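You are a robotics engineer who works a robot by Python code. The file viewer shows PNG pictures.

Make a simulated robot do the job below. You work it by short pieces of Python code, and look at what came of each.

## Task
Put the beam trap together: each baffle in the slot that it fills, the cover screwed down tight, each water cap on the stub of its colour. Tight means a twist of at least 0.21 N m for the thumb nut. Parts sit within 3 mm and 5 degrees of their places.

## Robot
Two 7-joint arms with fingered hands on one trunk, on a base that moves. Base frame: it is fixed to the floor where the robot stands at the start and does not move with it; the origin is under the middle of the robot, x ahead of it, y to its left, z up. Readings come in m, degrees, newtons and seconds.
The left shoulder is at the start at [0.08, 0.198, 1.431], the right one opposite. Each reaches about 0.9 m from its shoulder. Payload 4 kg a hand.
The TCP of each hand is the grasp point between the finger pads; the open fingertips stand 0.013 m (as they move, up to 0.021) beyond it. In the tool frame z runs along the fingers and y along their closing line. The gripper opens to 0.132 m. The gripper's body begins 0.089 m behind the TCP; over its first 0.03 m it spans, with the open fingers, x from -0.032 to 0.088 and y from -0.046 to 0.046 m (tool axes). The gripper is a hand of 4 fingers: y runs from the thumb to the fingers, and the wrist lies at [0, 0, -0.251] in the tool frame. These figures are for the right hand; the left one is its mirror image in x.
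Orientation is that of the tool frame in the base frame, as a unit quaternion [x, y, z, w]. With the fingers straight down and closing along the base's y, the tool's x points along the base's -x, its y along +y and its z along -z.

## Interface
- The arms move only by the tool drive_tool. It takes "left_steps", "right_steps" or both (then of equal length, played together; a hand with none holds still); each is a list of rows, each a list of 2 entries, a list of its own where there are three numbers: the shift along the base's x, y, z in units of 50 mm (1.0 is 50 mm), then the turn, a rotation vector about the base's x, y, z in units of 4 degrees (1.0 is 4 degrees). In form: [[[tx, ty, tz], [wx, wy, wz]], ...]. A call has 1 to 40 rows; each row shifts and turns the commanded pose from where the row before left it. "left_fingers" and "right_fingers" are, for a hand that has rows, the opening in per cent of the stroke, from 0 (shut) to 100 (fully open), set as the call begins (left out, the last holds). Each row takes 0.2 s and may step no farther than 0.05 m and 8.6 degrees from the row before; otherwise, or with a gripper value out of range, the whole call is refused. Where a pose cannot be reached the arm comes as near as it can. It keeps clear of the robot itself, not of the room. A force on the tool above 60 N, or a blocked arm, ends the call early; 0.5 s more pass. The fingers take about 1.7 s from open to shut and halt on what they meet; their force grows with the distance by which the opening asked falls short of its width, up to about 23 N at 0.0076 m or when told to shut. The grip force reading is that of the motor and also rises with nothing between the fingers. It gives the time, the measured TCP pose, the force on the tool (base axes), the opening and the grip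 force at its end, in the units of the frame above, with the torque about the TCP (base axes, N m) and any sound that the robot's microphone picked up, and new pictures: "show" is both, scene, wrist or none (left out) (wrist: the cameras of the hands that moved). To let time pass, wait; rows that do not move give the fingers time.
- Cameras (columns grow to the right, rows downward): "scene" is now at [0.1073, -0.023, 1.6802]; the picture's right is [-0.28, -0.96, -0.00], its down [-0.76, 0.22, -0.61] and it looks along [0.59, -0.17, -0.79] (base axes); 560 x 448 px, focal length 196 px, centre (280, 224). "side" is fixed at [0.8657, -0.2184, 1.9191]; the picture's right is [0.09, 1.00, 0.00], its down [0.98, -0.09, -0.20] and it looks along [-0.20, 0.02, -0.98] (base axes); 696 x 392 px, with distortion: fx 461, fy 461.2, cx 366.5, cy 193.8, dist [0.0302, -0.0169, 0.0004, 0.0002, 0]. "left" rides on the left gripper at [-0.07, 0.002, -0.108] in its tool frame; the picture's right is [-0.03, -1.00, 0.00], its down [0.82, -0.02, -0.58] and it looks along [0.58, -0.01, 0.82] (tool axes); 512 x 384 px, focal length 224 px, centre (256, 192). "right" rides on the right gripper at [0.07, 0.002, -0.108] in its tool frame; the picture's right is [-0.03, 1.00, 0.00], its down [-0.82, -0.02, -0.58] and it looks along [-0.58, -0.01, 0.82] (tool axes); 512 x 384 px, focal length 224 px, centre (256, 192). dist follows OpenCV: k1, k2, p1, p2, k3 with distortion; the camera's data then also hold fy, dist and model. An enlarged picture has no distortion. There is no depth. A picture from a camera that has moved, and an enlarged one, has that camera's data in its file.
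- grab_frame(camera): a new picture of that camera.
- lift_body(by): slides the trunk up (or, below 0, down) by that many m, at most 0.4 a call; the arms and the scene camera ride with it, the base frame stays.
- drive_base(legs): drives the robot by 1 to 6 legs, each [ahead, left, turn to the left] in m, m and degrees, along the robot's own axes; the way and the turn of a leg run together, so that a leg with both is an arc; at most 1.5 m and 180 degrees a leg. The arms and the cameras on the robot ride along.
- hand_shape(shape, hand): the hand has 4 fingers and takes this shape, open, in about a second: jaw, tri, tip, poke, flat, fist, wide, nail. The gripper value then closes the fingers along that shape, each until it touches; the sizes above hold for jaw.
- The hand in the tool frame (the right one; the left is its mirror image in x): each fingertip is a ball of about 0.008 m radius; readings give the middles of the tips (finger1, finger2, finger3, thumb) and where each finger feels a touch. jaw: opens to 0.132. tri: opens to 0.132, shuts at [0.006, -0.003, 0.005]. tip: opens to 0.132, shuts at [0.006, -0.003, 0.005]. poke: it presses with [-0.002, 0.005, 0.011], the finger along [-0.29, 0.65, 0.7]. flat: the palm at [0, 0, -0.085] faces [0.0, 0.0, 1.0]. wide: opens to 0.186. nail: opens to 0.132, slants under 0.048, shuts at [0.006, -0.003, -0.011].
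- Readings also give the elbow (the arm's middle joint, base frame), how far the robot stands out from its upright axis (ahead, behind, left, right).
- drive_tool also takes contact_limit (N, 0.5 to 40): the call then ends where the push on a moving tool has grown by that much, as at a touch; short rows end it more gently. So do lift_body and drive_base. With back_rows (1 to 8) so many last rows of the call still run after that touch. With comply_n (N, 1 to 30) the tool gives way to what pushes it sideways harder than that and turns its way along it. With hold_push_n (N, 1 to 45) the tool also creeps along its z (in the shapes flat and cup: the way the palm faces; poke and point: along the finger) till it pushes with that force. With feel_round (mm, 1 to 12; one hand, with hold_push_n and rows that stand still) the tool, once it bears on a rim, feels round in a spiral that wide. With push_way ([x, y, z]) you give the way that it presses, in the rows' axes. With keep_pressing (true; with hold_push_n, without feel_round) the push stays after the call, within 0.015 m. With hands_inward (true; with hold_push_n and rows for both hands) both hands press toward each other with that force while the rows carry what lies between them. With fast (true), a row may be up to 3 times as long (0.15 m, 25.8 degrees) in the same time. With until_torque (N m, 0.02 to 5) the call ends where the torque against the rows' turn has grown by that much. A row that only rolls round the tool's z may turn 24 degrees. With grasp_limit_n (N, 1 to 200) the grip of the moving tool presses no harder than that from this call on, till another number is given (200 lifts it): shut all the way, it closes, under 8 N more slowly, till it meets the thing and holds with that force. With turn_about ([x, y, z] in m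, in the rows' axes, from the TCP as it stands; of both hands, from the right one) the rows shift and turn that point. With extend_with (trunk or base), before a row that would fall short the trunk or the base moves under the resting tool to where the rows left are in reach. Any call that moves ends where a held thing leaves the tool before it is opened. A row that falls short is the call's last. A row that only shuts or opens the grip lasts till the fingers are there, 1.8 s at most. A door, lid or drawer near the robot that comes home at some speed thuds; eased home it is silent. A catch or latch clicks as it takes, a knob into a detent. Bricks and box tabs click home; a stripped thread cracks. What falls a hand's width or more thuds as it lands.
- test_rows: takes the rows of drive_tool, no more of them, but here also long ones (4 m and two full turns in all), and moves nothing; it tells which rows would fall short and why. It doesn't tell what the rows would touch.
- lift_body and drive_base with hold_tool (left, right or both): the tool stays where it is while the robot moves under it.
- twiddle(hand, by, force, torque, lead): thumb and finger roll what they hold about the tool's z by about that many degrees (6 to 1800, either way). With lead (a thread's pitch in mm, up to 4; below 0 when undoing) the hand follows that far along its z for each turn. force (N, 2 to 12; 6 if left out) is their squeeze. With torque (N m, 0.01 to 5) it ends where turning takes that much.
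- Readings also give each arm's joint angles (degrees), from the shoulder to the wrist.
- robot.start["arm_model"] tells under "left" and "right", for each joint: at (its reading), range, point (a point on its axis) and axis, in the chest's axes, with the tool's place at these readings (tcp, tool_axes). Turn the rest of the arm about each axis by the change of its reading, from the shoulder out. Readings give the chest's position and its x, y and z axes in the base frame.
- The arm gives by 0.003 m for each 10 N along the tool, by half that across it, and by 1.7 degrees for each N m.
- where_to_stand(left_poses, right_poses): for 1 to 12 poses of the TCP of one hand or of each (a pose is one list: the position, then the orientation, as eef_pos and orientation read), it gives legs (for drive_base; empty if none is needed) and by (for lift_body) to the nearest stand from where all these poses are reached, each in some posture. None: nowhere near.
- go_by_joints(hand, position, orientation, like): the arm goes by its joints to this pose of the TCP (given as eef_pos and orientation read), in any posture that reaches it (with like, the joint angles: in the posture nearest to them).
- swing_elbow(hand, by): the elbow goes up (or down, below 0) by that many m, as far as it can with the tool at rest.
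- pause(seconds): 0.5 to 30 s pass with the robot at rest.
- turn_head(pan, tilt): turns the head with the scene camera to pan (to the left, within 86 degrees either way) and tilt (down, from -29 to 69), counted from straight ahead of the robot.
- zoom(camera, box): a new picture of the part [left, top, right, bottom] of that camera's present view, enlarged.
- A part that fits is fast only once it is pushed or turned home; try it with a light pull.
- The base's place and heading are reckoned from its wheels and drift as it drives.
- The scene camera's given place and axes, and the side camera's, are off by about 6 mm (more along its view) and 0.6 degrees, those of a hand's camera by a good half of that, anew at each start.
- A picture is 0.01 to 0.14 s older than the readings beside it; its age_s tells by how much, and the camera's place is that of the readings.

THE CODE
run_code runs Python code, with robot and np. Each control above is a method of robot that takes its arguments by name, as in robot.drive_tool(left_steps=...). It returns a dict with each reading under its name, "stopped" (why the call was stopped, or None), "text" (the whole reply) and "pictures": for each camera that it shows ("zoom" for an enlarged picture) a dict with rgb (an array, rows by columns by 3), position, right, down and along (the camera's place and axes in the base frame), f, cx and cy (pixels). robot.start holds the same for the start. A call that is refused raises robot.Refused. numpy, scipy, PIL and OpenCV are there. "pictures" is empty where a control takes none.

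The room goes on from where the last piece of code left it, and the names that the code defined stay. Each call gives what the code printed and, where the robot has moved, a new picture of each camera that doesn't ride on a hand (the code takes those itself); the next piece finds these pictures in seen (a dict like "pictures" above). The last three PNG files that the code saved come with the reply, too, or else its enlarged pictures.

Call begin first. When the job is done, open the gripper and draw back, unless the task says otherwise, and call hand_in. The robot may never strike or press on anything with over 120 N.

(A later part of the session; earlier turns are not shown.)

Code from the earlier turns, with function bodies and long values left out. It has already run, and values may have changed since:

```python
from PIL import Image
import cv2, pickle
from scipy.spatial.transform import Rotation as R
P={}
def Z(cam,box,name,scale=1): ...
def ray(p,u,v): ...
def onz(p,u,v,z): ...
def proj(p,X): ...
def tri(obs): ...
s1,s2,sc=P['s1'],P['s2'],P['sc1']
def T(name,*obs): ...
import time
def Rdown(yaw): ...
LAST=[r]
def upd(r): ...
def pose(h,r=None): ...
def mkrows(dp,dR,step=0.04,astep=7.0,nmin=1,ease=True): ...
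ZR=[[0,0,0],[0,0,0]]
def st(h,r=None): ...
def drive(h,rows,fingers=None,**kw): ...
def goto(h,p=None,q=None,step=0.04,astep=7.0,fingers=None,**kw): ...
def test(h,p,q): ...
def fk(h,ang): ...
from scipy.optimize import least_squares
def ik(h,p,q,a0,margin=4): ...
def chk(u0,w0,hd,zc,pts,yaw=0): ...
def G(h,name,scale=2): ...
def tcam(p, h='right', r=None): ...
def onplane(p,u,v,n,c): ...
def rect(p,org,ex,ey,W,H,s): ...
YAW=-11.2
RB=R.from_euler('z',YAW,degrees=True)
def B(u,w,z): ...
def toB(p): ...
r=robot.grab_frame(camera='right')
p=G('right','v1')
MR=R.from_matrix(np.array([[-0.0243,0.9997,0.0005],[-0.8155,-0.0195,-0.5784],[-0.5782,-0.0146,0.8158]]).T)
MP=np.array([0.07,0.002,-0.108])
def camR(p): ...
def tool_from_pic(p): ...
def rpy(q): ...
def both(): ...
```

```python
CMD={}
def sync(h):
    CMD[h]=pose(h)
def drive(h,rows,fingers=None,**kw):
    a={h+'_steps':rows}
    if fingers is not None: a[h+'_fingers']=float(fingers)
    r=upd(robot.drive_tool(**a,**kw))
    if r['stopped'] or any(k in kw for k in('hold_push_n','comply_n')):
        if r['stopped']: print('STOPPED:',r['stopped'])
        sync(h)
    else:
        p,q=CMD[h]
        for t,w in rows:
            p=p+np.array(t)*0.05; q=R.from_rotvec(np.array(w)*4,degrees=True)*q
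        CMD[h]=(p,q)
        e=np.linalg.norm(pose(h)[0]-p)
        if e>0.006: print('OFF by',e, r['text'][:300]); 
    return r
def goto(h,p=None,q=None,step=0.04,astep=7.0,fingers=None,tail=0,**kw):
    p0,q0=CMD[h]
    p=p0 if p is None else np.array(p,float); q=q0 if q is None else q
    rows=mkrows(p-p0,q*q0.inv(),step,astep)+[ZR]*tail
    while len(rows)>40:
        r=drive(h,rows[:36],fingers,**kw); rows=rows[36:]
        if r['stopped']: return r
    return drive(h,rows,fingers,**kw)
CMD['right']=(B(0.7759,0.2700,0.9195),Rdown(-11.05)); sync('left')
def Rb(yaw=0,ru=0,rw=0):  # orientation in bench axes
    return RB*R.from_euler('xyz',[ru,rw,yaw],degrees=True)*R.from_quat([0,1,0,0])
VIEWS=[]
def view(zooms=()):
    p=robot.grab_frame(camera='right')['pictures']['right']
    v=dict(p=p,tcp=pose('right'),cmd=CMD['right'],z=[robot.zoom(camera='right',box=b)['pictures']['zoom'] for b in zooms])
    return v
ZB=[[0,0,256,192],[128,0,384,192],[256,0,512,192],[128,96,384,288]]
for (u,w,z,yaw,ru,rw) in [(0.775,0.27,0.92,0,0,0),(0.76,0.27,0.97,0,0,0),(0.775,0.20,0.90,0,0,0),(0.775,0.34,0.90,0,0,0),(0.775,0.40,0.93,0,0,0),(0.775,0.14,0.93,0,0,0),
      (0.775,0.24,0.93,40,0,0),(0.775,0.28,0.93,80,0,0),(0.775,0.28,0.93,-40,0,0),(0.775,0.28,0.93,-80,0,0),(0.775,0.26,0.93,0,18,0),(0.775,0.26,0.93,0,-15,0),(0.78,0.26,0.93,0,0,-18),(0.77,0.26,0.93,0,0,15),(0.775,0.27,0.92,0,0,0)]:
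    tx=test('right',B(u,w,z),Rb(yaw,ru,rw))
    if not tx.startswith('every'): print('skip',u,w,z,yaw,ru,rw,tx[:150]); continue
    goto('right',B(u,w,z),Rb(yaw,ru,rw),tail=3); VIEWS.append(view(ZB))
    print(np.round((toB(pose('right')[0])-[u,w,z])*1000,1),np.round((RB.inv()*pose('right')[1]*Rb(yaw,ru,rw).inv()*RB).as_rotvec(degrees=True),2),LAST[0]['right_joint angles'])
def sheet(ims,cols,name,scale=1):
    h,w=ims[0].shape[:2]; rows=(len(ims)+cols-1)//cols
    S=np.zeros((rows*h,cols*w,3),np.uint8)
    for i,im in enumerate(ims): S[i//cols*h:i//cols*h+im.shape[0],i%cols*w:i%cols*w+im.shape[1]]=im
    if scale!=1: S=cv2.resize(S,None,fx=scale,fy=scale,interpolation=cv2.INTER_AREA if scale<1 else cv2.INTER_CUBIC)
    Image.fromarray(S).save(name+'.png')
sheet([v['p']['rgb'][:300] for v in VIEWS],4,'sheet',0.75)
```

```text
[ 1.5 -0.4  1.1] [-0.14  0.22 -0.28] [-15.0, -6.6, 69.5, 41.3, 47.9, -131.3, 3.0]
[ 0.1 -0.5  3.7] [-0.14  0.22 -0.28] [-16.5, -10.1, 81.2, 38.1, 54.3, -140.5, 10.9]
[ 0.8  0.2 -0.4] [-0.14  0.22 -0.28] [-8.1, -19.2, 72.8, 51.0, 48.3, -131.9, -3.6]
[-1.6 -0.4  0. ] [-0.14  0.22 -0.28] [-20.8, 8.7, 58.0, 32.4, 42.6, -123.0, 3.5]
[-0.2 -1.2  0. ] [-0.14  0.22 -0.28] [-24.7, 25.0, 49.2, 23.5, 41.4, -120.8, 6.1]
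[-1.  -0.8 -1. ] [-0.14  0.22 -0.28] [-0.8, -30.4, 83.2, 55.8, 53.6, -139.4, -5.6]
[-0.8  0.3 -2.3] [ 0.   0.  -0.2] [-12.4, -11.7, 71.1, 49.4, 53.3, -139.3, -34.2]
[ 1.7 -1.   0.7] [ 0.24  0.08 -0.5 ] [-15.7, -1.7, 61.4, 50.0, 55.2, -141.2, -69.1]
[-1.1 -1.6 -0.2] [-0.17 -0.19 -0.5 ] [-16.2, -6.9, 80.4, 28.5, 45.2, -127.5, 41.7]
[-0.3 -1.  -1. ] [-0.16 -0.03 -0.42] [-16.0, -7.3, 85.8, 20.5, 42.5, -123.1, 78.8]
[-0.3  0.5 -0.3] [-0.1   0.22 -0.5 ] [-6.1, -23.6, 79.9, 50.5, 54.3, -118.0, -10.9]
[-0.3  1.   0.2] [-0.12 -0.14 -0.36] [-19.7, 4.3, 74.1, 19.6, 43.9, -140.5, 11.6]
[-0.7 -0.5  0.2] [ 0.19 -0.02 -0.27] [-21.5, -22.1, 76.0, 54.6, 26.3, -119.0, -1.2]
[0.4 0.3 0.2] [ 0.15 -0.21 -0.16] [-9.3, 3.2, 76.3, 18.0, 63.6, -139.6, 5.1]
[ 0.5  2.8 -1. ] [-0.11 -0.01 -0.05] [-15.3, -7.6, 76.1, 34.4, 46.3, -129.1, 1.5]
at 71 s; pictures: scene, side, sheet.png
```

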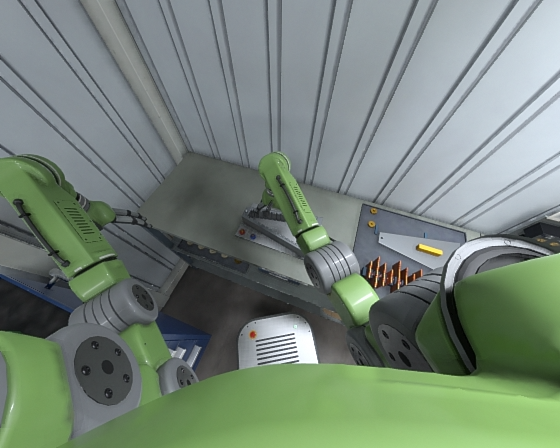

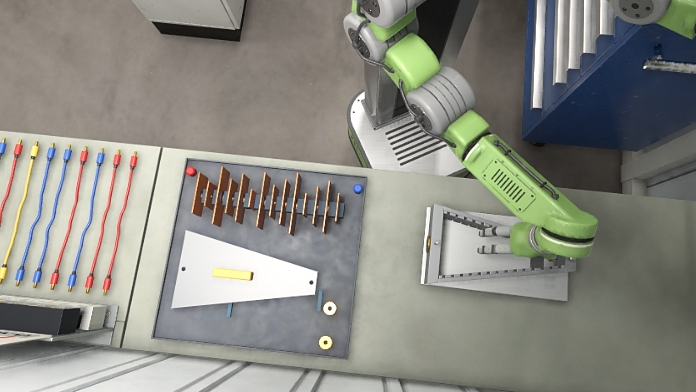

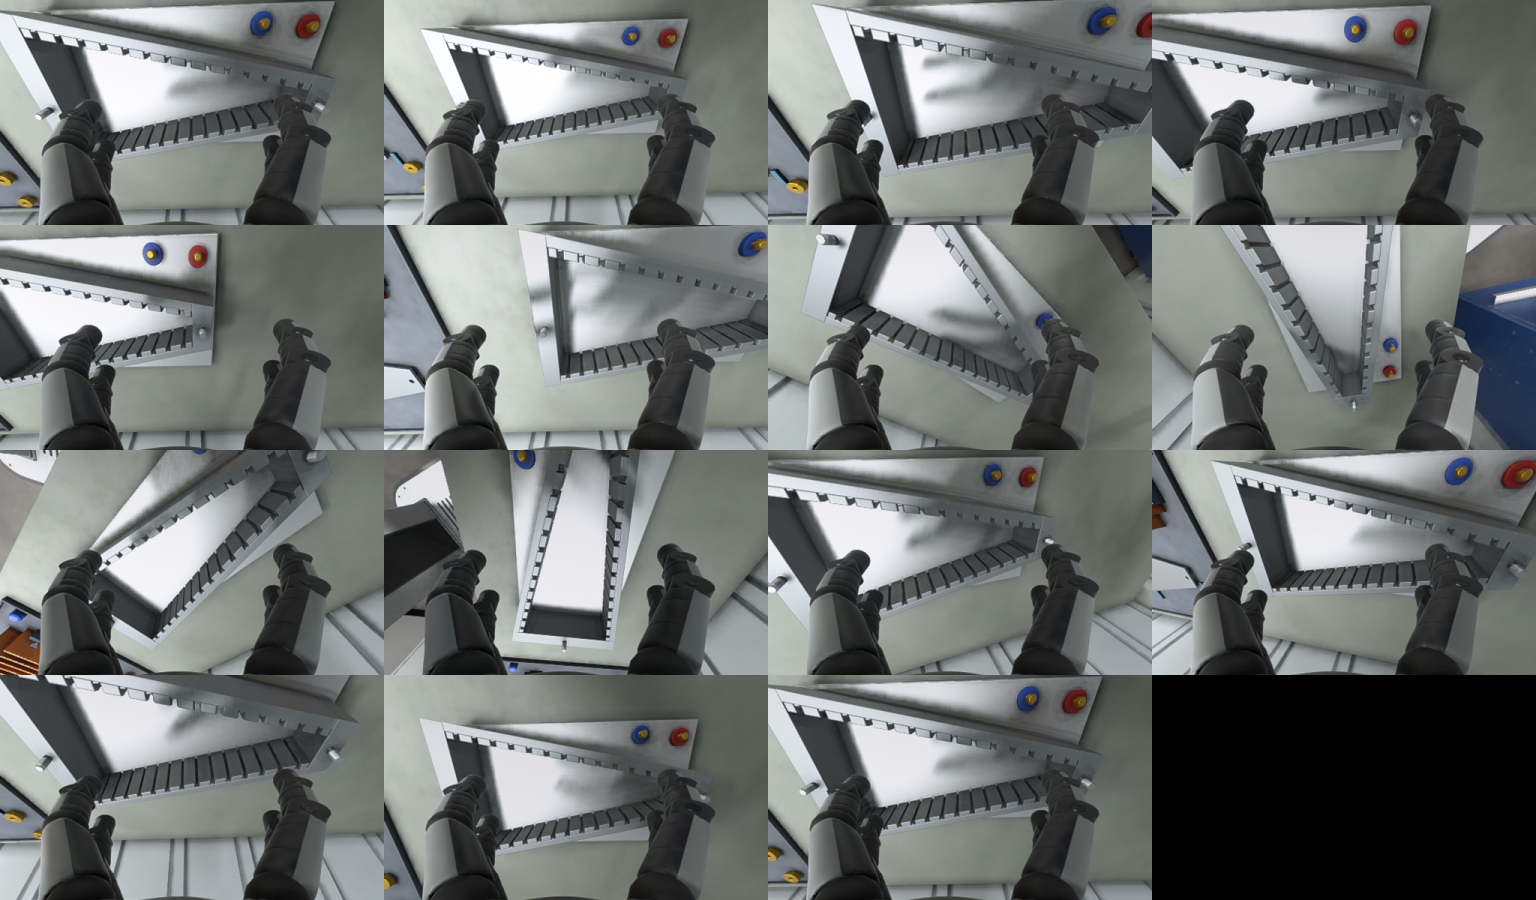

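```python
def rectg(p,org,ex,ey,W,H,s,grid=0.01,lab=True):
    im=rect(p,org,ex,ey,W,H,s).copy()
    if grid:
        g=grid/s; ov=im.copy()
        for k in range(-int(W/2/g),int(W/2/g)+1):
            x=int(round(W/2+k*g)); cv2.line(ov,(x,0),(x,H),(255,0,0) if k%5==0 else (0,255,255),1)
        for k in range(-int(H/2/g),int(H/2/g)+1):
            y=int(round(H/2+k*g)); cv2.line(ov,(0,y),(W,y),(255,0,0) if k%5==0 else (0,255,255),1)
        im=cv2.addWeighted(im,0.7,ov,0.3,0)
    return im
A_=onz(s1,472/2,373/2,0.84); B_=onz(s2,938/2,416/2,0.84); print(toB(A_),toB(B_),np.linalg.norm(A_-B_))
ex=(B_-A_)/np.linalg.norm(B_-A_); ey=np.cross(ex,[0,0,1]); print(np.degrees(np.arctan2(-ex[0],ex[1])))
C_=(A_+B_)/2
i1=rect(s1,C_,ex,ey,1440,880,0.00025); i2=rect(s2,C_,ex,ey,1440,880,0.00025)
im=i1.copy(); im[:,700:]=i2[:,700:]
Image.fromarray(im).save('rect.png')
```

```text
[0.7747 0.105  0.84  ] [0.7771 0.4171 0.84  ] 0.31210552293145555
-11.63236232585158
at 71 s; pictures: rect.png
```

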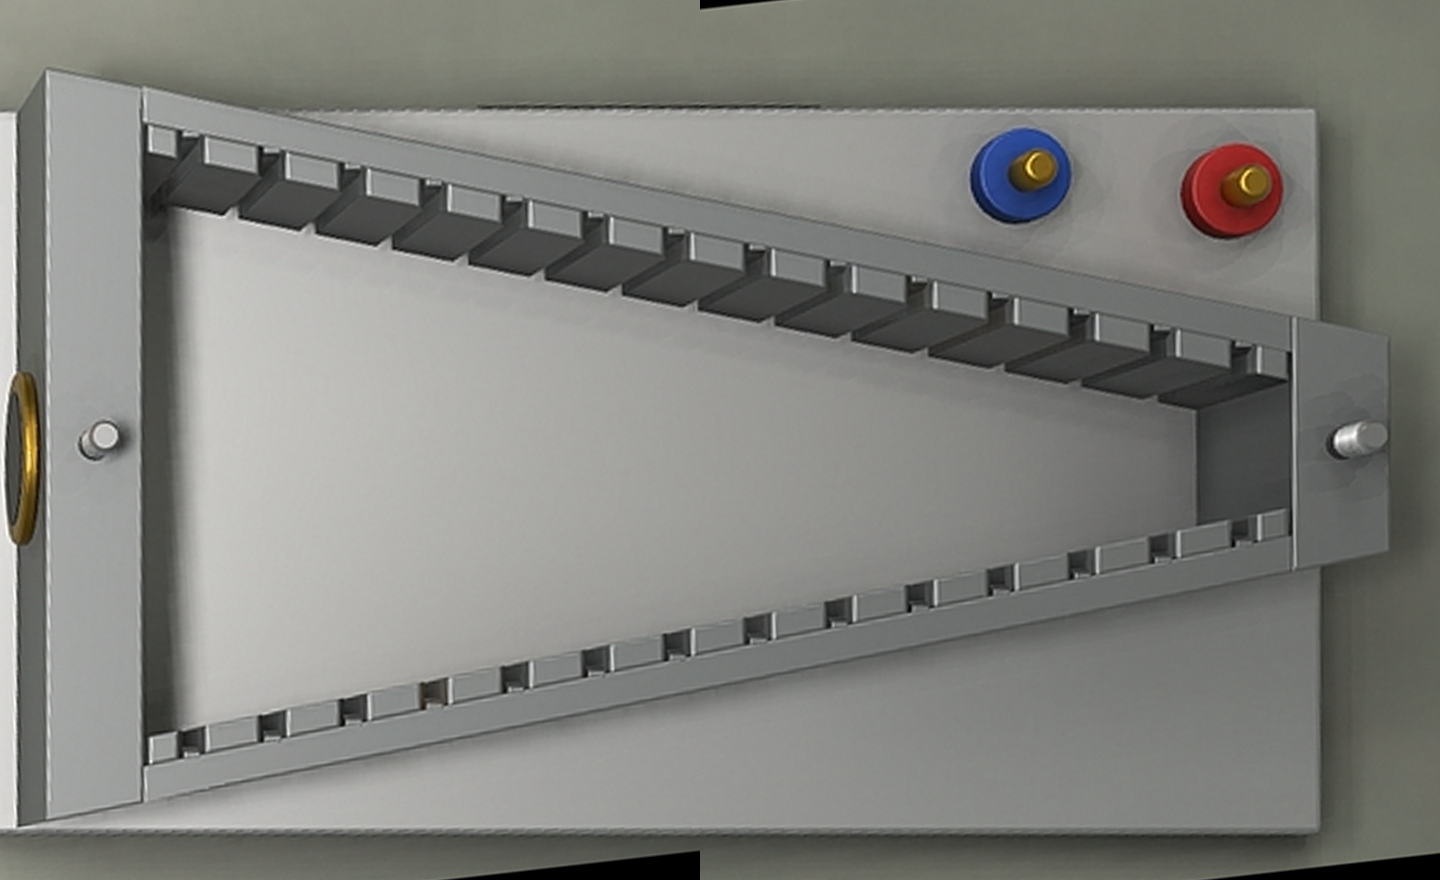

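```python
from scipy.ndimage import map_coordinates, gaussian_filter
BM=dict(out=59.5,tooth=44.0,L=166.0,Li=142.0,ch=3.2,dep=54.0,wall=51.5,sw=2.0,pa=93.,ps=176.,sc=1.0)
SK=-130+20*np.arange(14)
def body_pts(m):
    # returns points (mm), tangents, kinds
    X=[];Tn=[];K=[]
    def seg(p,q,n,k,lo=0.1,hi=0.9):
        p=np.array(p,float);q=np.array(q,float)
        for t in (np.linspace(lo,hi,n) if n>1 else [0.5]):
            X.append(p+(q-p)*t);Tn.append((q-p)/np.linalg.norm(q-p));K.append(k)
    L=m['L'];Li=m['Li']
    for sg in (-1,1):
        seg([sg*(m['out']+.2*L),-L,0],[sg*(m['out']-.2*L),L,0],30,'out',0.02,0.98)
        for k in range(13):
            s0=SK[k]+4;s1=SK[k+1]-4
            seg([sg*(m['tooth']-.2*s0),s0,0],[sg*(m['tooth']-.2*s1),s1,0],2,'tooth',0.3,0.7)
            seg([sg*(m['tooth']-.2*s0),s0,-m['dep']],[sg*(m['tooth']-.2*s1),s1,-m['dep']],1,'floor%d'%sg)
        for s in SK:
            for d in (-1,1):
                ss=s+d*m['ch']
                seg([sg*(m['tooth']-.2*ss),ss,0],[sg*(m['wall']-.2*ss),ss,0],1,'ch')
        seg([sg*m['pa'],-m['ps'],-m['dep']],[sg*m['pa'],m['ps'],-m['dep']],8,'plate',0.6,0.98)
    for s in (-L,L): seg([-(m['out']-.2*s),s,0],[m['out']-.2*s,s,0],12 if s<0 else 6,'end')
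    for s in (-Li,Li): seg([-(m['tooth']-.2*s),s,0],[m['tooth']-.2*s,s,0],10 if s<0 else 4,'endi')
    seg([-m['pa'],m['ps'],-m['dep']],[-35,m['ps'],-m['dep']],5,'plate'); seg([m['pa'],m['ps'],-m['dep']],[55,m['ps'],-m['dep']],3,'plate')
    return np.array(X)/1000,np.array(Tn),np.array(K)
def polymask(polys):
    m=np.ones((384,512),np.uint8)
    for pl in polys: cv2.fillPoly(m,[(np.array(pl)/2).astype(np.int32)],0)
    return cv2.erode(m,np.ones((7,7),np.uint8))
MASK_OPEN=polymask([[(105,610),(110,400),(160,300),(225,262),(272,280),(255,370),(310,380),(330,605)],[(650,600),(697,370),(745,355),(728,265),(770,245),(835,280),(885,360),(840,610)],[(0,590),(1024,590),(1024,768),(0,768)]])
MASK_SHUT=polymask([[(115,610),(235,345),(370,280),(460,252),(545,252),(630,268),(750,325),(835,610)],[(0,590),(1024,590),(1024,768),(0,768)]])
def setpose(p,pos,Rc):
    d=dict(p); M=Rc.as_matrix(); d['position']=np.array(pos); d['right'],d['down'],d['along']=M.T; return d
def gray(p):
    if 'g' not in p: p['g']=gaussian_filter(np.sqrt(p['rgb'].astype(np.float32)/255),(0.6,0.6,0))
    return p['g']
def edge_search(p,uv,nrm,rng,tl=2.0,thr=0.008):
    g=gray(p); ds=np.arange(-rng-1,rng+1.01,0.25); tg=np.stack([-nrm[:,1],nrm[:,0]],1)
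    prof=0
    for t in np.linspace(-tl,tl,5):
        q=uv[:,None,:]+ds[None,:,None]*nrm[:,None,:]+t*tg[:,None,:]
        prof=prof+np.stack([map_coordinates(g[...,c],[q[...,1]-.5,q[...,0]-.5],order=1,mode='nearest') for c in range(3)],-1)/5
    gr=np.linalg.norm(prof[:,4:]-prof[:,:-4],axis=-1)/1.732; d=ds[2:-2]
    loc=np.zeros_like(gr,bool); loc[:,1:-1]=(gr[:,1:-1]>=gr[:,:-2])&(gr[:,1:-1]>gr[:,2:])
    sc_=np.where(loc,np.sqrt(gr)*np.exp(-0.5*(d/(rng*0.8))**2),0); i=np.clip(sc_.argmax(1),1,len(d)-2); n=np.arange(len(uv))
    a,b,c=gr[n,i-1],gr[n,i],gr[n,i+1]
    off=d[i]+0.25*np.clip(0.5*(a-c)/np.minimum(a-2*b+c,-1e-9),-1,1)
    return off,(b>thr)&(sc_.max(1)>0)
def measure(v,pos,Rc,X,Tn,K,rng,mask,usez=True):
    # camera pose (pos,Rc) in the model's frame -> normalised image points, normals, indices
    base=setpose(v['p'],pos,Rc); uv0=proj(base,X); w=(X-pos)@base['along']
    ok=(w>0.03)&(uv0[:,0]>4)&(uv0[:,0]<508)&(uv0[:,1]>4)&(uv0[:,1]<380)
    ok[ok]&=mask[uv0[ok,1].astype(int),uv0[ok,0].astype(int)]>0
    if K is not None:
        for sg in (-1,1):
            f=K=='floor%d'%sg; ok[f]&=(sg*(X[f,0]-pos[0])+0.2*(X[f,1]-pos[1]))>0.012
    out=[];done=np.zeros(len(X),bool)
    for p in (sorted(v['z'],key=lambda z:-z['f']) if usez else [])+[v['p']]:
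        gray(p); c=setpose(p,pos,Rc); uv=proj(c,X); H,W=p['rgb'].shape[:2]; k=p['f']/224; mg=rng*k+3
        s=ok&~done&(uv[:,0]>mg)&(uv[:,0]<W-mg)&(uv[:,1]>mg)&(uv[:,1]<H-mg); idx=np.where(s)[0]
        if len(idx)==0: continue
        done|=s; t=proj(c,X[idx]+Tn[idx]*1e-3)-uv[idx]; t/=np.linalg.norm(t,axis=1)[:,None]; n=np.stack([-t[:,1],t[:,0]],1)
        off,g=edge_search(c,uv[idx],n,rng*k,tl=1.2*k)
        q=(uv[idx]+off[:,None]*n-[p['cx'],p['cy']])/p['f']
        out.append((idx[g],q[g],n[g]))
    return [np.concatenate([o[i] for o in out]) for i in range(3)]
def resid(pos,Rc,X,ms):
    Y=Rc.inv().apply(X[ms[0]]-pos); return 224*np.sum((Y[:,:2]/Y[:,2:]-ms[1])*ms[2],1)
def fitpose(v,pos,Rc,model,mask,rngs=(5,3,2,1.2,1.0),prior=(0.004,1.0)):
    X,Tn,K=model; pos0,R0=pos,Rc; x=np.zeros(6)
    for rng in rngs:
        ms=measure(v,pos,Rc,X,Tn,K,rng,mask,usez=rng<2.5)
        f=lambda x:np.r_[resid(pos0+x[:3]*1e-3,R.from_rotvec(x[3:],degrees=True)*R0,X,ms),x[:3]*1e-3/prior[0]*0.5,x[3:]/prior[1]*0.5]
        s=least_squares(f,x,loss='soft_l1',f_scale=rng*0.2); x=s.x
        pos=pos0+x[:3]*1e-3;Rc=R.from_rotvec(x[3:],degrees=True)*R0
    return pos,Rc,ms,np.median(np.abs(s.fun))
def overlay(p,pos,Rc,X,Tn,scale=2,col=(255,0,0),ln=0.002):
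    c=setpose(p,pos,Rc); im=cv2.resize(p['rgb'],None,fx=scale,fy=scale,interpolation=cv2.INTER_CUBIC)
    a=proj(c,X-Tn*ln)*scale-.5;b=proj(c,X+Tn*ln)*scale-.5
    for u,w in zip(a,b):
        if np.abs(u).max()<5000 and np.abs(w).max()<5000: cv2.line(im,tuple((u*16).astype(int).tolist()),tuple((w*16).astype(int).tolist()),col,1,cv2.LINE_AA,4)
    return im
# init from v1 by hand-picked points
obj=np.array([[-92.7,-166,0],[-26.3,166,0],[-87.9,-142,0],[-31.1,142,0],[0,-154,0],[0,154,0],[92.7,-166,0],[87.9,-142,0]])/1000
v0=P['v0']; ip=np.array([[355,19],[np.nan,np.nan],[416,31],[np.nan,np.nan],[417,251],[np.nan,np.nan],[420,397],[454,391]])/2
v1=P['v1']; ip1=np.array([[np.nan,np.nan],[892,213],[22,33],[840,203],[126,291],[843,285],[np.nan,np.nan],[np.nan,np.nan]])/2
CORR=[np.array([-0.005,0.005,0.0]),R.identity()]  # in tool axes
def truecam(p):
    Q=camR(p)*MR.inv(); return p['position']+Q.apply(CORR[0]), Q*CORR[1]*MR
def f(x):
    Rb_=RB*R.from_euler('z',x[3],degrees=True); Xw=Rb_.apply(obj)+B(*x[:3]); e=[]
    for p,i in ((v0,ip),(v1,ip1)):
        d=(proj(setpose(p,*truecam(p)),Xw)-i).ravel(); e.append(d[~np.isnan(d)])
    return np.concatenate(e)
s=least_squares(f,[0.776,0.265,0.84,0]); print(s.x,s.fun)
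BODY=[B(*s.x[:3]),RB*R.from_euler('z',s.x[3],degrees=True)]
def inbody(pos,Rc): return BODY[1].inv().apply(pos-BODY[0]),BODY[1].inv()*Rc
MODEL=body_pts(BM); ims=[]
for v in VIEWS:
    p0,R0=inbody(*truecam(v['p'])); pos,Rc,ms,e=fitpose(v,p0,R0,MODEL,MASK_OPEN); v['fit']=(pos,Rc)
    print(np.round((pos-p0)*1000,1),np.round((Rc*R0.inv()).as_rotvec(degrees=True),2),len(ms[0]),round(e,2))
    ims.append(overlay(v['p'],pos,Rc,*MODEL[:2],scale=1.5)[:420])
sheet([ims[i] for i in (0,4,6,9)],2,'sheet')
```

```text
[ 0.7862  0.2603  0.8454 -0.3446] [-1.5083 -0.7014 -0.5018  0.5043 -0.63    0.1896 -1.3645 -0.0426  0.3133 -0.3464  2.6227  1.6657  1.0586  0.3343  0.4435  0.7704  0.462  -0.3707
 -1.7642 -2.4055]
[-2.1  0.7 -1.2] [-0.36 -0.56 -0.05] 177 0.25
[-2.3  2.1 -1.4] [-0.31 -0.7  -0.09] 200 0.23
[-0.7  0.4 -0.5] [ 0.03 -0.35  0.02] 154 0.17
[-2.9  1.4 -3.1] [-0.12 -0.84 -0.18] 148 0.27
[-4.3 -1.8 -0.6] [ 0.4  -1.23  0.14] 148 0.31
[ 0.4 -1.1 -0.4] [-0.12 -0.27 -0.06] 129 0.16
[-1.  -2.7 -1.8] [ 0.39 -0.94 -0.07] 152 0.19
[-18.   -0.8   4.3] [-0.3  -4.77 -0.52] 101 0.32
[-4.   2.4 -1. ] [ 0.06 -1.02  0.13] 176 0.17
[-4.6 -7.2  5.4] [ 2.08 -1.51  0.48] 147 0.55
[-3.7 -1.6 -1.9] [-0.13 -1.05 -0.14] 169 0.29
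[-1.6  2.5 -0.4] [-0.16 -0.53  0.05] 182 0.21
[-1.9  1.1 -4.3] [-0.01 -0.44 -0.21] 163 0.15
[ 0.7  1.  -0.3] [-0.33 -0.43 -0.02] 161 0.18
[-1.6  0.2 -1.6] [-0.1  -0.49 -0.12] 173 0.2
at 71 s; pictures: sheet.png
```

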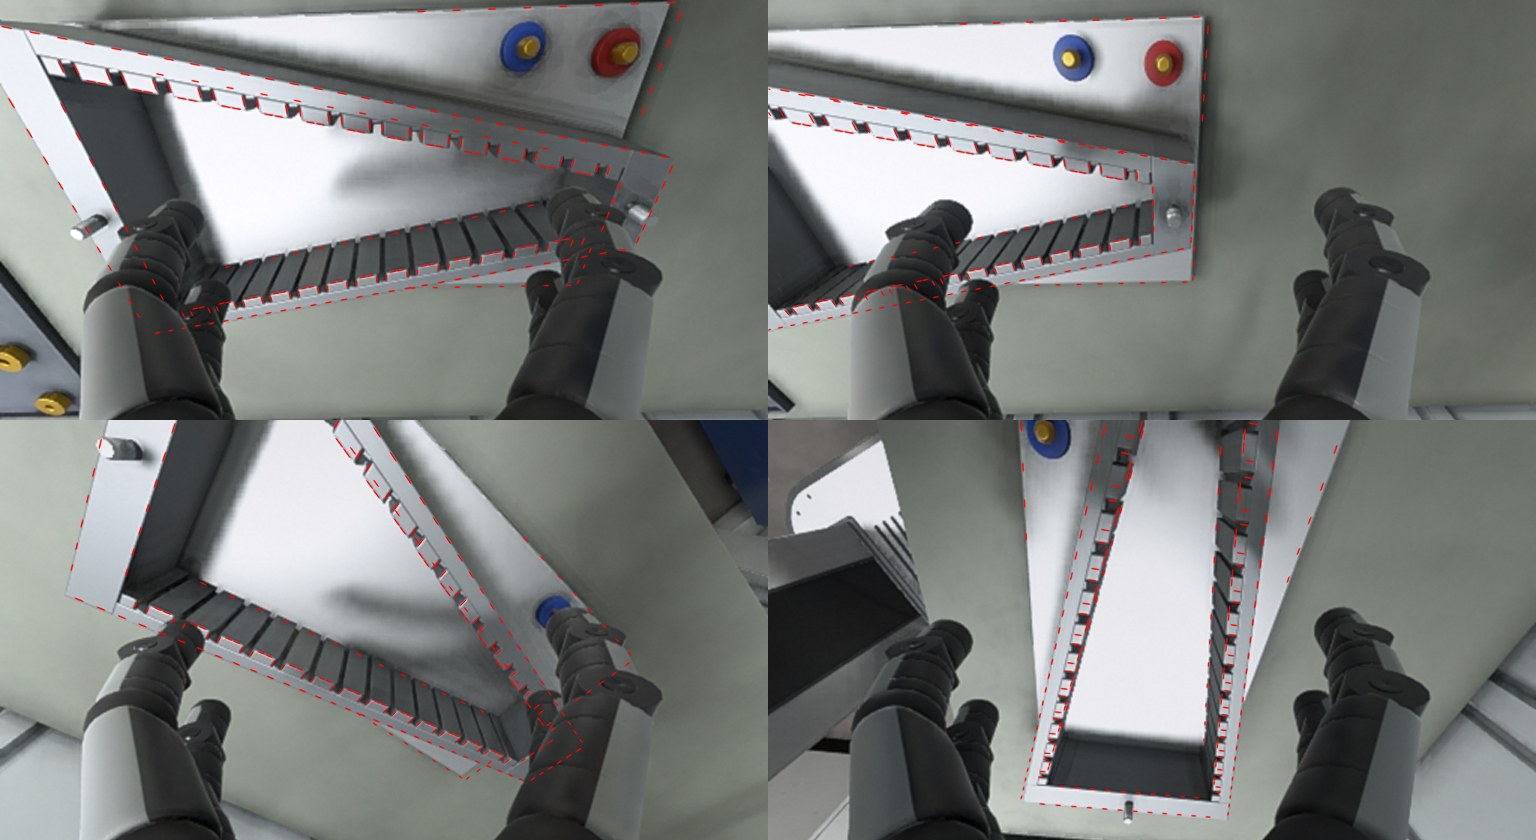

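```python
D=np.array([v['tcp'][1].inv().apply(v['p']['position']-v['tcp'][0]) for v in VIEWS]); print(D*1000); MP=D.mean(0)
MRs=R.concatenate([v['tcp'][1].inv()*camR(v['p']) for v in VIEWS]); MR=MRs.mean(); print(MP,MR.as_matrix().T,(MR.inv()*MRs).as_rotvec(degrees=True).std(0))
def toolest(v):
    a,b=tool_from_pic(v['p']); c,d=v['tcp']
    return (a+c)/2, R.concatenate([b,b,d]).mean()
MOUNT=[MP+np.array([-0.005,0.005,0]),MR]
def camof(v):
    a,b=toolest(v); return a+b.apply(MOUNT[0]),b*MOUNT[1]
keys=['out','tooth','L','Li','ch','dep','pa','ps','sc']
BM.update(ps=172.,pa=92.,dep=52.)
def globalfit(views,rng,dev):
    global MOUNT,BODY
    X,Tn,K=body_pts(BM); X=X*BM['sc']; TE=[toolest(v) for v in views]; MS=[]
    def cams(x,M0,B0):
        M=[M0[0]+x[0:3]*1e-3,R.from_rotvec(x[3:6],degrees=True)*M0[1]]; Bd=[B0[0]+x[6:9]*1e-3,R.from_rotvec(x[9:12],degrees=True)*B0[1]]
        d=x[21:].reshape(-1,6); out=[]
        for (a,b),dd in zip(TE,d):
            b=R.from_rotvec(dd[3:],degrees=True)*b; a=a+dd[:3]*1e-3
            out.append((Bd[1].inv().apply(a+b.apply(M[0])-Bd[0]),Bd[1].inv()*b*M[1]))
        return M,Bd,out
    x0=np.r_[np.zeros(12),[BM[k] for k in keys],dev.ravel()]
    for v,c in zip(views,cams(x0,MOUNT,BODY)[2]): MS.append(measure(v,*c,X,Tn,K,rng,MASK_OPEN,usez=rng<2.5))
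    cache={}
    def f(x):
        kk=tuple(x[12:21])
        if kk not in cache:
            m=dict(BM); m.update(zip(keys,kk)); cache[kk]=body_pts(m)[0]*m['sc']
        Xm=cache[kk]; cs=cams(x,MOUNT,BODY)[2]
        e=np.concatenate([resid(*c,Xm,ms) for c,ms in zip(cs,MS)]); fs=rng*0.2
        e=np.sign(e)*np.sqrt(np.log1p((e/fs)**2))*fs/0.5
        d=x[21:].reshape(-1,6)
        return np.r_[e,(d[:,:3]/0.5).ravel(),(d[:,3:]/0.08).ravel(),(x[20]-1)/0.01]
    s=least_squares(f,x0,x_scale=np.r_[np.ones(20),0.01,np.ones(len(x0)-21)],max_nfev=8); x=s.x
    MOUNT,BODY,cs=cams(x,MOUNT,BODY); BM.update(zip(keys,x[12:21]))
    for v,c in zip(views,cs): v['fit']=c
    print(rng,'cost',round(s.cost),len(s.fun),'mount',MOUNT[0]*1000,(MOUNT[1]*MR.inv()).as_rotvec(degrees=True),'body',toB(BODY[0])*1000,(RB.inv()*BODY[1]).as_rotvec(degrees=True),np.round(x[12:21],3))
    return x[21:].reshape(-1,6)
t0=time.time()
good=[v for i,v in enumerate(VIEWS) if i not in (7,9)]
dev=np.zeros((len(good),6))
for rng in (5,3,2): dev=globalfit(good,rng,dev)
dev=np.zeros((len(VIEWS),6))
for rng in (3,2,1.3,1.0): dev=globalfit(VIEWS,rng,dev)
print(np.round(dev,2),time.time()-t0)
MODEL=body_pts(BM); MODEL=(MODEL[0]*BM['sc'],)+MODEL[1:]
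sheet([overlay(VIEWS[i]['p'],*VIEWS[i]['fit'],*MODEL[:2],scale=1.5)[:420] for i in (0,4,7,9)],2,'sheet')
```

```text
[[  72.0152    1.1197 -108.0315]
 [  70.8737    1.047  -107.0357]
 [  72.2124    0.0575 -109.1283]
 [  71.1134   -1.3534 -110.0291]
 [  72.1688    0.3748 -107.7292]
 [  71.1006    2.6309 -108.7386]
 [  72.6661    1.4639 -109.7   ]
 [  70.9548    3.8004 -107.7697]
 [  70.4       1.5694 -108.116 ]
 [  69.2182    0.0379 -109.8962]
 [  70.1444    0.4209 -108.7706]
 [  69.9106   -0.5437 -108.1816]
 [  71.0569    0.3267 -110.8084]
 [  71.4163    0.5152 -109.2869]
 [  70.9329    0.2487 -109.3146]]
[ 0.0711  0.0008 -0.1088] [[-0.0256  0.9997  0.0001]
 [-0.8154 -0.0209 -0.5785]
 [-0.5783 -0.0149  0.8157]] [0.1037 0.0879 0.0652]
5 cost 836 2299 mount [  71.3981    5.0698 -114.3376] [-0.0516 -0.4229  0.4066] body [782.2824 259.227  851.4089] [ 0.1846  0.074  -0.699 ] [ 59.907  43.947 165.807 142.03    3.251  59.752  94.059 173.689   1.001]
3 cost 369 2313 mount [  71.689     5.0475 -114.5394] [-0.0337 -0.4759  0.3836] body [782.1876 259.1685 851.6886] [ 0.1679  0.0304 -0.6698] [ 59.918  43.941 165.742 142.007   3.266  59.86   94.047 173.697   1.001]
2 cost 179 2314 mount [  71.6255    5.0784 -114.3518] [ 0.0031 -0.4509  0.3728] body [782.2103 259.2074 851.5949] [ 0.0735  0.0553 -0.6657] [ 59.875  44.01  165.586 142.075   3.351  60.371  94.307 173.839   1.001]
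3 cost 451 2680 mount [  71.3329    5.6713 -114.4395] [ 0.0232 -0.4942  0.4037] body [782.5997 259.5813 851.6777] [ 0.0867  0.0093 -0.7014] [ 59.923  43.947 165.739 142.      3.277  59.866  93.937 173.704   1.001]
2 cost 211 2687 mount [  71.3524    5.6775 -114.2731] [ 0.0372 -0.4829  0.3856] body [782.596  259.6633 851.6027] [ 0.0326  0.0189 -0.6838] [ 59.877  44.023 165.583 142.067   3.353  60.41   94.186 173.863   1.001]
1.3 cost 152 2683 mount [  71.3327    5.7065 -114.2833] [ 0.0432 -0.4818  0.3999] body [782.6018 259.6678 851.6349] [ 0.0013  0.0092 -0.7022] [ 59.872  44.001 165.465 142.044   3.366  60.319  94.174 173.831   1.001]
1.0 cost 124 2679 mount [  71.342     5.7171 -114.2455] [ 0.0401 -0.4875  0.419 ] body [782.6025 259.6675 851.6209] [-0.0119 -0.0028 -0.7227] [ 59.872  43.99  165.398 142.024   3.372  60.259  94.059 173.81    1.001]
[[-0.75 -0.17 -0.1  -0.01  0.03  0.02]
 [ 0.27  0.8  -0.41  0.02 -0.03  0.01]
 [-0.39  0.25  0.38  0.02  0.01 -0.01]
 [-0.28  0.03 -0.22 -0.   -0.01 -0.06]
 [ 0.38 -0.24  0.   -0.04 -0.01  0.03]
 [ 0.3  -0.47  0.08 -0.02 -0.02 -0.06]
 [ 0.12  0.29  0.68  0.   -0.04  0.  ]
 [-0.26  0.05  0.03  0.02  0.04  0.04]
 [-0.16  0.72  0.01  0.03  0.01  0.05]
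 [ 0.   -0.2  -0.49  0.04 -0.    0.  ]
 [-0.13 -0.47  0.35 -0.   -0.02  0.03]
 [ 0.26 -0.08  0.5  -0.02 -0.01 -0.01]
 [ 0.65  0.24 -0.52  0.    0.   -0.01]
 [ 0.16 -0.17 -0.04 -0.01  0.02 -0.  ]
 [-0.18 -0.57 -0.24  0.02  0.   -0.04]] 24.772576570510864
at 71 s; pictures: sheet.png
```

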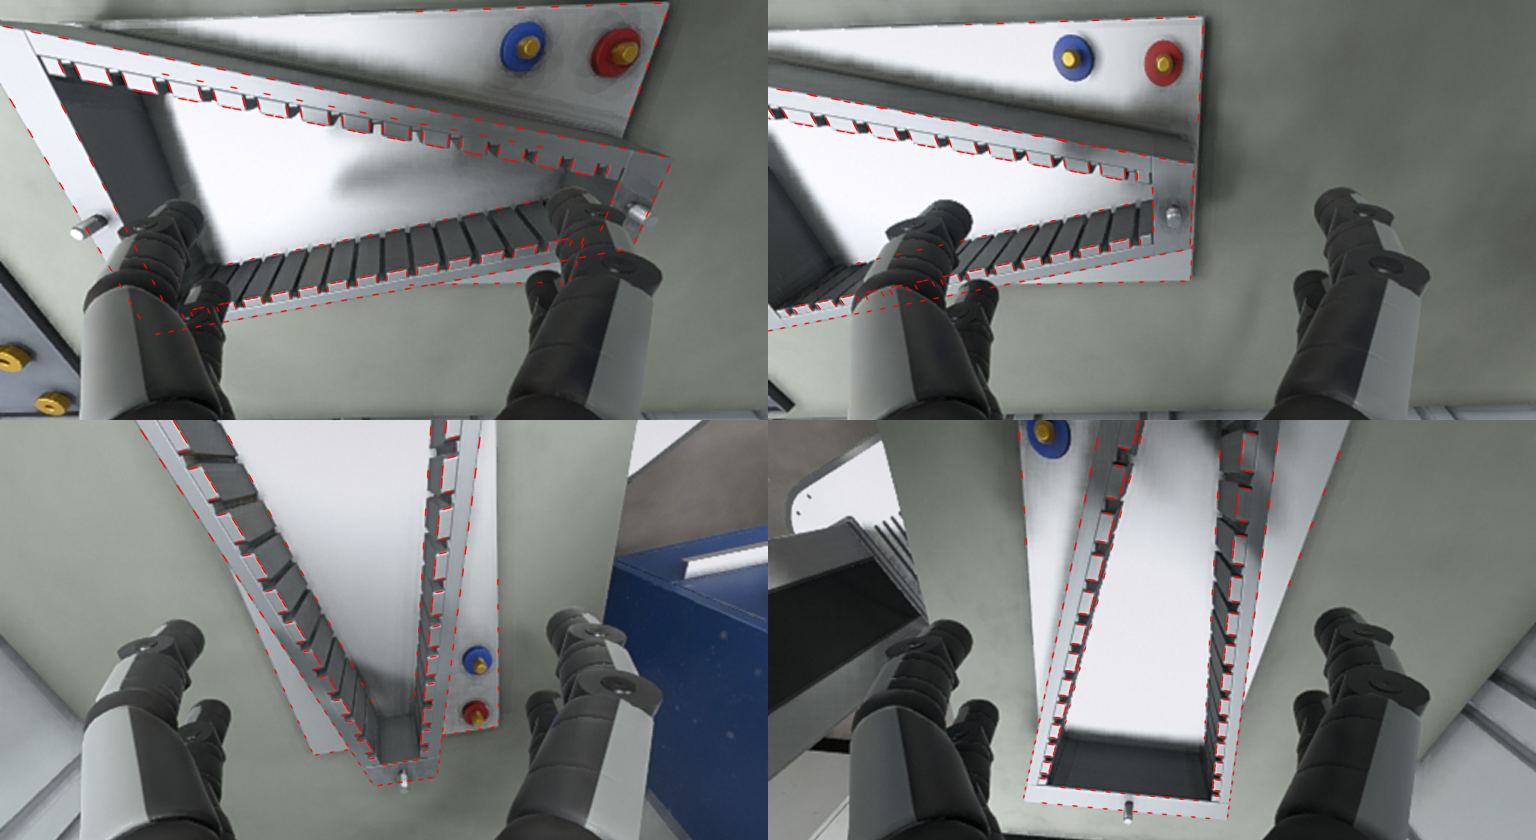

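```python
f1=P['f1']; c=setpose(f1,*MOUNT); im=cv2.resize(f1['rgb'],None,fx=2,fy=2,interpolation=cv2.INTER_CUBIC)
def sphere(im,c,X,rad,scale=2,col=(255,0,0)):
    d=np.array(X)-c['position']; D_=np.linalg.norm(d); d/=D_; a=np.cross(d,[0,1,0.01]); a/=np.linalg.norm(a); b=np.cross(d,a)
    t=np.linspace(0,2*np.pi,60)[:,None]; pts=c['position']+d+np.tan(np.arcsin(rad/D_))*(a*np.cos(t)+b*np.sin(t))
    cv2.polylines(im,[((proj(c,pts)*scale-.5)*16).astype(np.int32)],True,col,1,cv2.LINE_AA,4)
for x in (-.018,.018):
    for y in (-.0121,.0121): sphere(im,c,[x,y,0.005],0.008)
Image.fromarray(im[100:620]).save('chk.png')
print(test('right',B(0.715,-0.2,0.93),Rb()))
goto('right',B(0.76,0.05,0.94),Rb()); goto('right',B(0.715,-0.20,0.93),Rb(),tail=3); st('right')
RV=[view(ZB)]; Image.fromarray(cv2.resize(RV[0]['p']['rgb'],None,fx=2,fy=2,interpolation=cv2.INTER_CUBIC)[:600]).save('r0.png')
print(test('right',B(0.715,-0.49,0.90),Rb()))
```

```text
every row is in reach
right fingertips at the last pose, as now bent (base frame): [[0.659, -0.261, 0.926], [0.694, -0.269, 0.926], [0.665, -0.414, 0.926], [0.629, -0.407, 0.926]]
STOPPED: stopped in row 8 (right hand): the arm was blocked (arm near the robot's body); the commanded pose is now the measured one
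STOPPED: stopped in row 3 (right hand): the arm was blocked (arm near the robot's body); the commanded pose is now the measured one
right t 74.5 p [ 0.7585 -0.0858  0.9371] rpy [  0.35  -0.08 -11.25] F [0.2, -0.8, -0.2] M [0.01, -0.01, 0.01] gap 0.1303 gf 0.1 stop stopped in row 3 (right hand): the arm was blocked (arm near the robot's body); the commanded pose is now the measured one
every row is in reach
right fingertips at the last pose, as now bent (base frame): [[0.602, -0.543, 0.895], [0.637, -0.55, 0.895], [0.608, -0.695, 0.895], [0.573, -0.688, 0.895]]
at 74 s; pictures: scene, side, chk.png, r0.png
```

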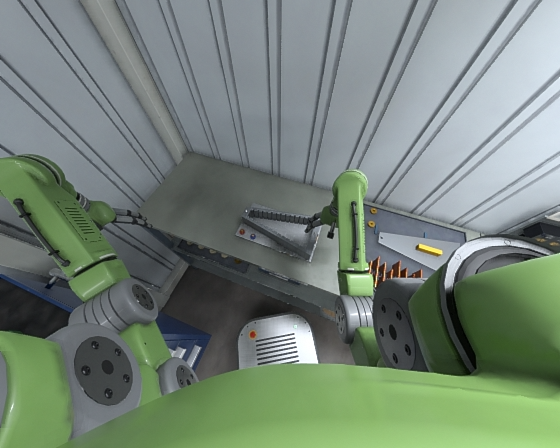

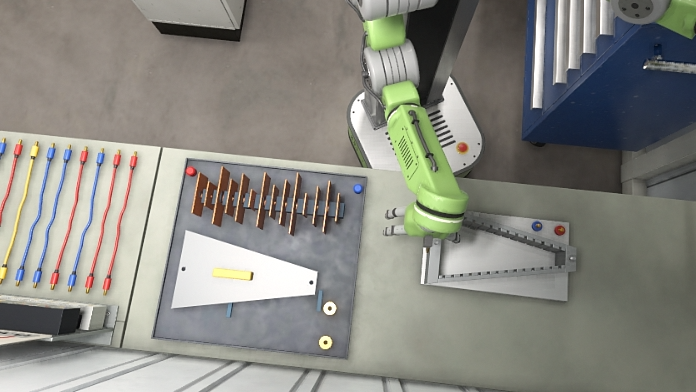

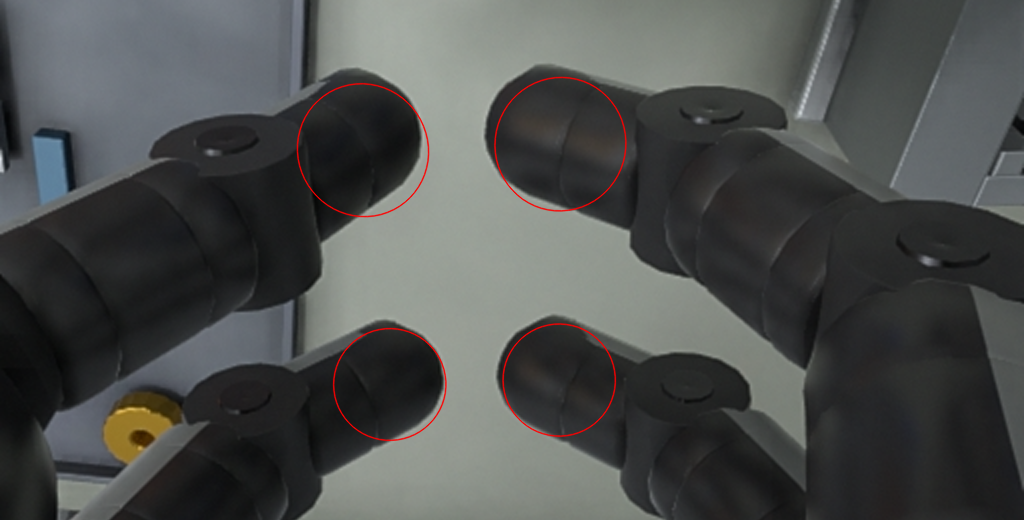

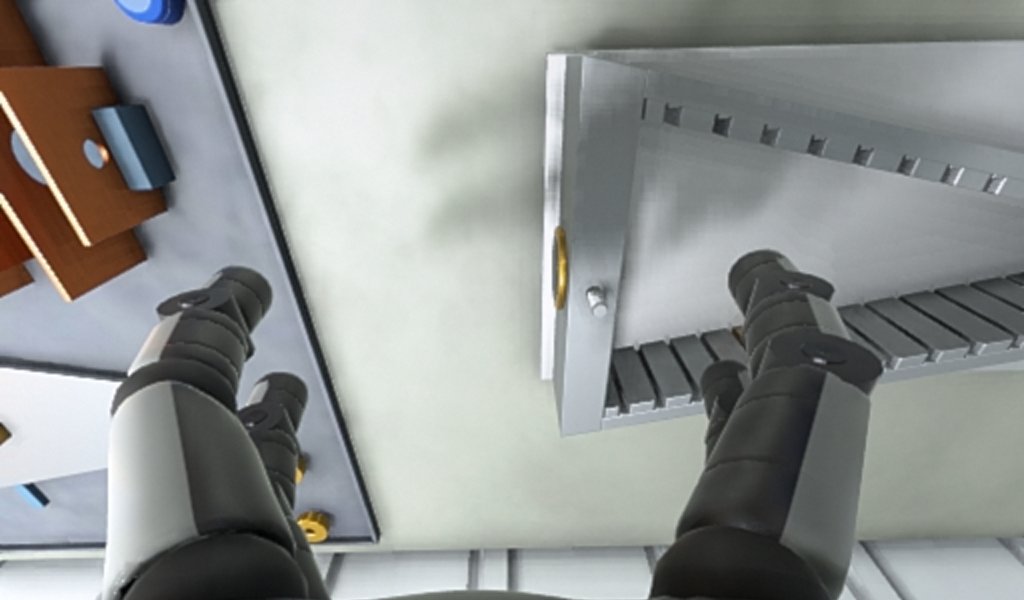

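```python
r=upd(robot.pause(seconds=0.5)); print(r['text']); sync('right')
print(toB(pose('right')[0]))
def testpath(h,wps):
    p0,q0=CMD[h]; rows=[]
    for p,q in wps:
        rows+=mkrows(np.array(p)-p0,q*q0.inv(),0.048,8,ease=False); p0,q0=np.array(p),q
    return robot.test_rows(**{h+'_steps':rows})['text'].split('fingertips')[0]
for u in (0.76,0.80,0.84):
    print(u,testpath('right',[(B(u,0.06,0.94),Rb()),(B(u,-0.12,0.94),Rb()),(B(0.715,-0.14,0.90),Rb()),(B(0.715,-0.14,0.83),Rb())]))
```

```text
t: 75.0
left_eef_pos: [0.5871, 0.5448, 1.0407]
left_orientation: [-0.451, 0.892, -0.001, 0.0]
left_wrist_force: [0.3, 0.5, 0.0]
left_mean force: [-0.1, 0.29, 0.23]
left_moment: [0.0, -0.02, -0.02]
left_finger_gap: 0.1319
left_gripper_force: 0.0
left_shape: jaw
left_fingertips: [[-0.0183, 0.0735, 0.005], [0.0179, 0.0736, 0.0055], [0.0183, -0.074, 0.0053], [-0.018, -0.0743, 0.0042]]
left_joint angles: [29.5, -15.7, 96.4, 37.6, 104.9, 165.0, -159.5]
left_elbow: [0.3941, 0.331, 1.1787]
right_eef_pos: [0.7578, -0.0844, 0.9377]
right_orientation: [0.098, 0.995, 0.003, 0.001]
right_wrist_force: [-0.3, 1.0, -0.8]
right_mean force: [0.06, -0.12, 0.35]
right_moment: [0.0, -0.02, 0.01]
right_finger_gap: 0.1303
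right_gripper_force: 0.1
right_shape: jaw
right_fingertips: [[0.0177, 0.0739, 0.0045], [-0.0183, 0.0737, 0.005], [-0.0178, -0.074, 0.0052], [0.0173, -0.0742, 0.0051]]
right_joint angles: [9.7, -39.2, 79.8, 73.3, 62.3, -150.1, -7.8]
right_elbow: [0.4637, -0.1342, 1.0998]
trunk travel left (down, up): [-0.742, 0.098]
robot x, y, heading: [0.2946, 0.0222, 18.6]
stands out: [0.523, 0.275, 0.483, 0.336]
chest position: [0.2986, 0.0259, 1.3334]
chest axes: [[0.9481, 0.3181, -0.0013], [-0.3181, 0.9481, -0.0003], [0.0012, 0.0007, 1.0]]
head pan, tilt: [-10.0, 60.1]
stops so far: 2
[0.7598 0.0644 0.9377]
0.76 every row is in reach
right 
0.8 every row is in reach
right 
0.84 every row is in reach
right
at 75 s; pictures: scene, side
```

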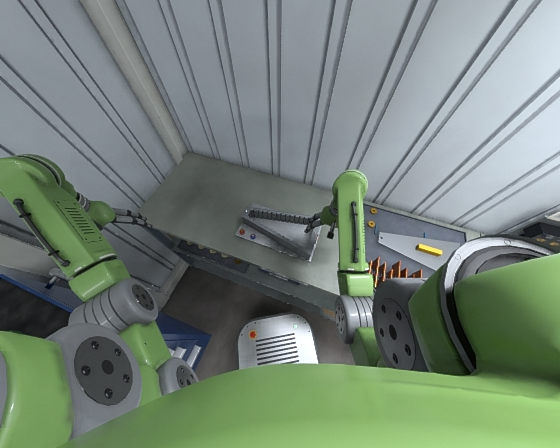

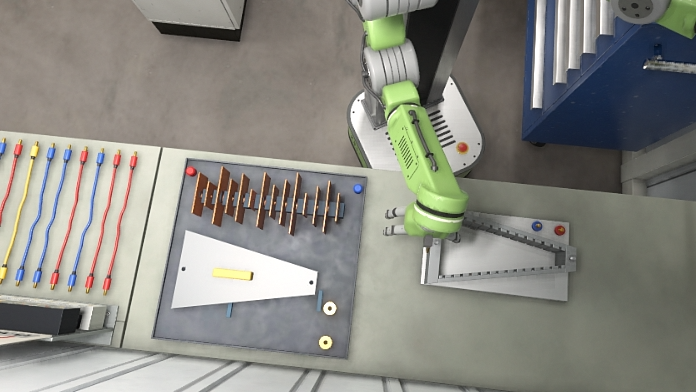

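```python
sync('left'); goto('left',CMD['left'][0]+[0.02,0.02,-0.05]); st('left')
goto('right',B(0.84,0.05,0.94),Rb()); 
r=upd(robot.lift_body(by=0.02)); sync('left'); sync('right'); print(r['chest position'])
def J(h='right'): print(np.round(toB(pose(h)[0]),4),LAST[0][h+'_joint angles'],LAST[0]['chest position'][2])
RV=[]
for wp in [(0.84,-0.10,0.94),(0.78,-0.22,0.93),(0.72,-0.25,0.92),(0.72,-0.33,0.92),(0.72,-0.41,0.92),(0.72,-0.48,0.92)]:
    r=goto('right',B(*wp),Rb(),tail=3); J()
    if r['stopped']: break
    if wp[0]<0.75: RV.append(view(ZB))
sheet([cv2.resize(v['p']['rgb'][:300],None,fx=1.5,fy=1.5,interpolation=cv2.INTER_CUBIC) for v in RV],2,'sheet')
```

```text
STOPPED: stopped in row 2 (right hand): the arm was blocked (arm near the robot's body); the commanded pose is now the measured one
left t 75.9 p [0.5927 0.551  1.0201] rpy [-0.15  0.21 53.59] F [-0.1, -0.3, -0.3] M [0.01, 0.0, 0.03] gap 0.1319 gf 0.1 stop stopped in row 2 (right hand): the arm was blocked (arm near the robot's body); the commanded pose is now the measured one
[0.2984, 0.0267, 1.352]
[ 0.838  -0.1005  0.9391] [37.5, -19.5, 67.5, 64.4, 60.0, -147.7, -37.8] 1.352
[ 0.7773 -0.2205  0.9308] [57.8, -23.5, 65.0, 71.5, 61.0, -149.1, -57.0] 1.353
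[ 0.7178 -0.2476  0.918 ] [66.7, -30.7, 63.2, 80.2, 60.3, -148.3, -66.6] 1.3515
[ 0.7173 -0.3318  0.92  ] [76.7, -16.4, 57.6, 70.9, 59.4, -147.2, -77.4] 1.3515
[ 0.7188 -0.4095  0.9186] [83.4, -0.4, 48.8, 61.8, 55.8, -142.7, -87.6] 1.3515
[ 0.7189 -0.4759  0.9184] [88.0, 15.0, 38.2, 53.1, 50.5, -135.4, -97.6] 1.3515
at 89 s; pictures: scene, side, sheet.png
```

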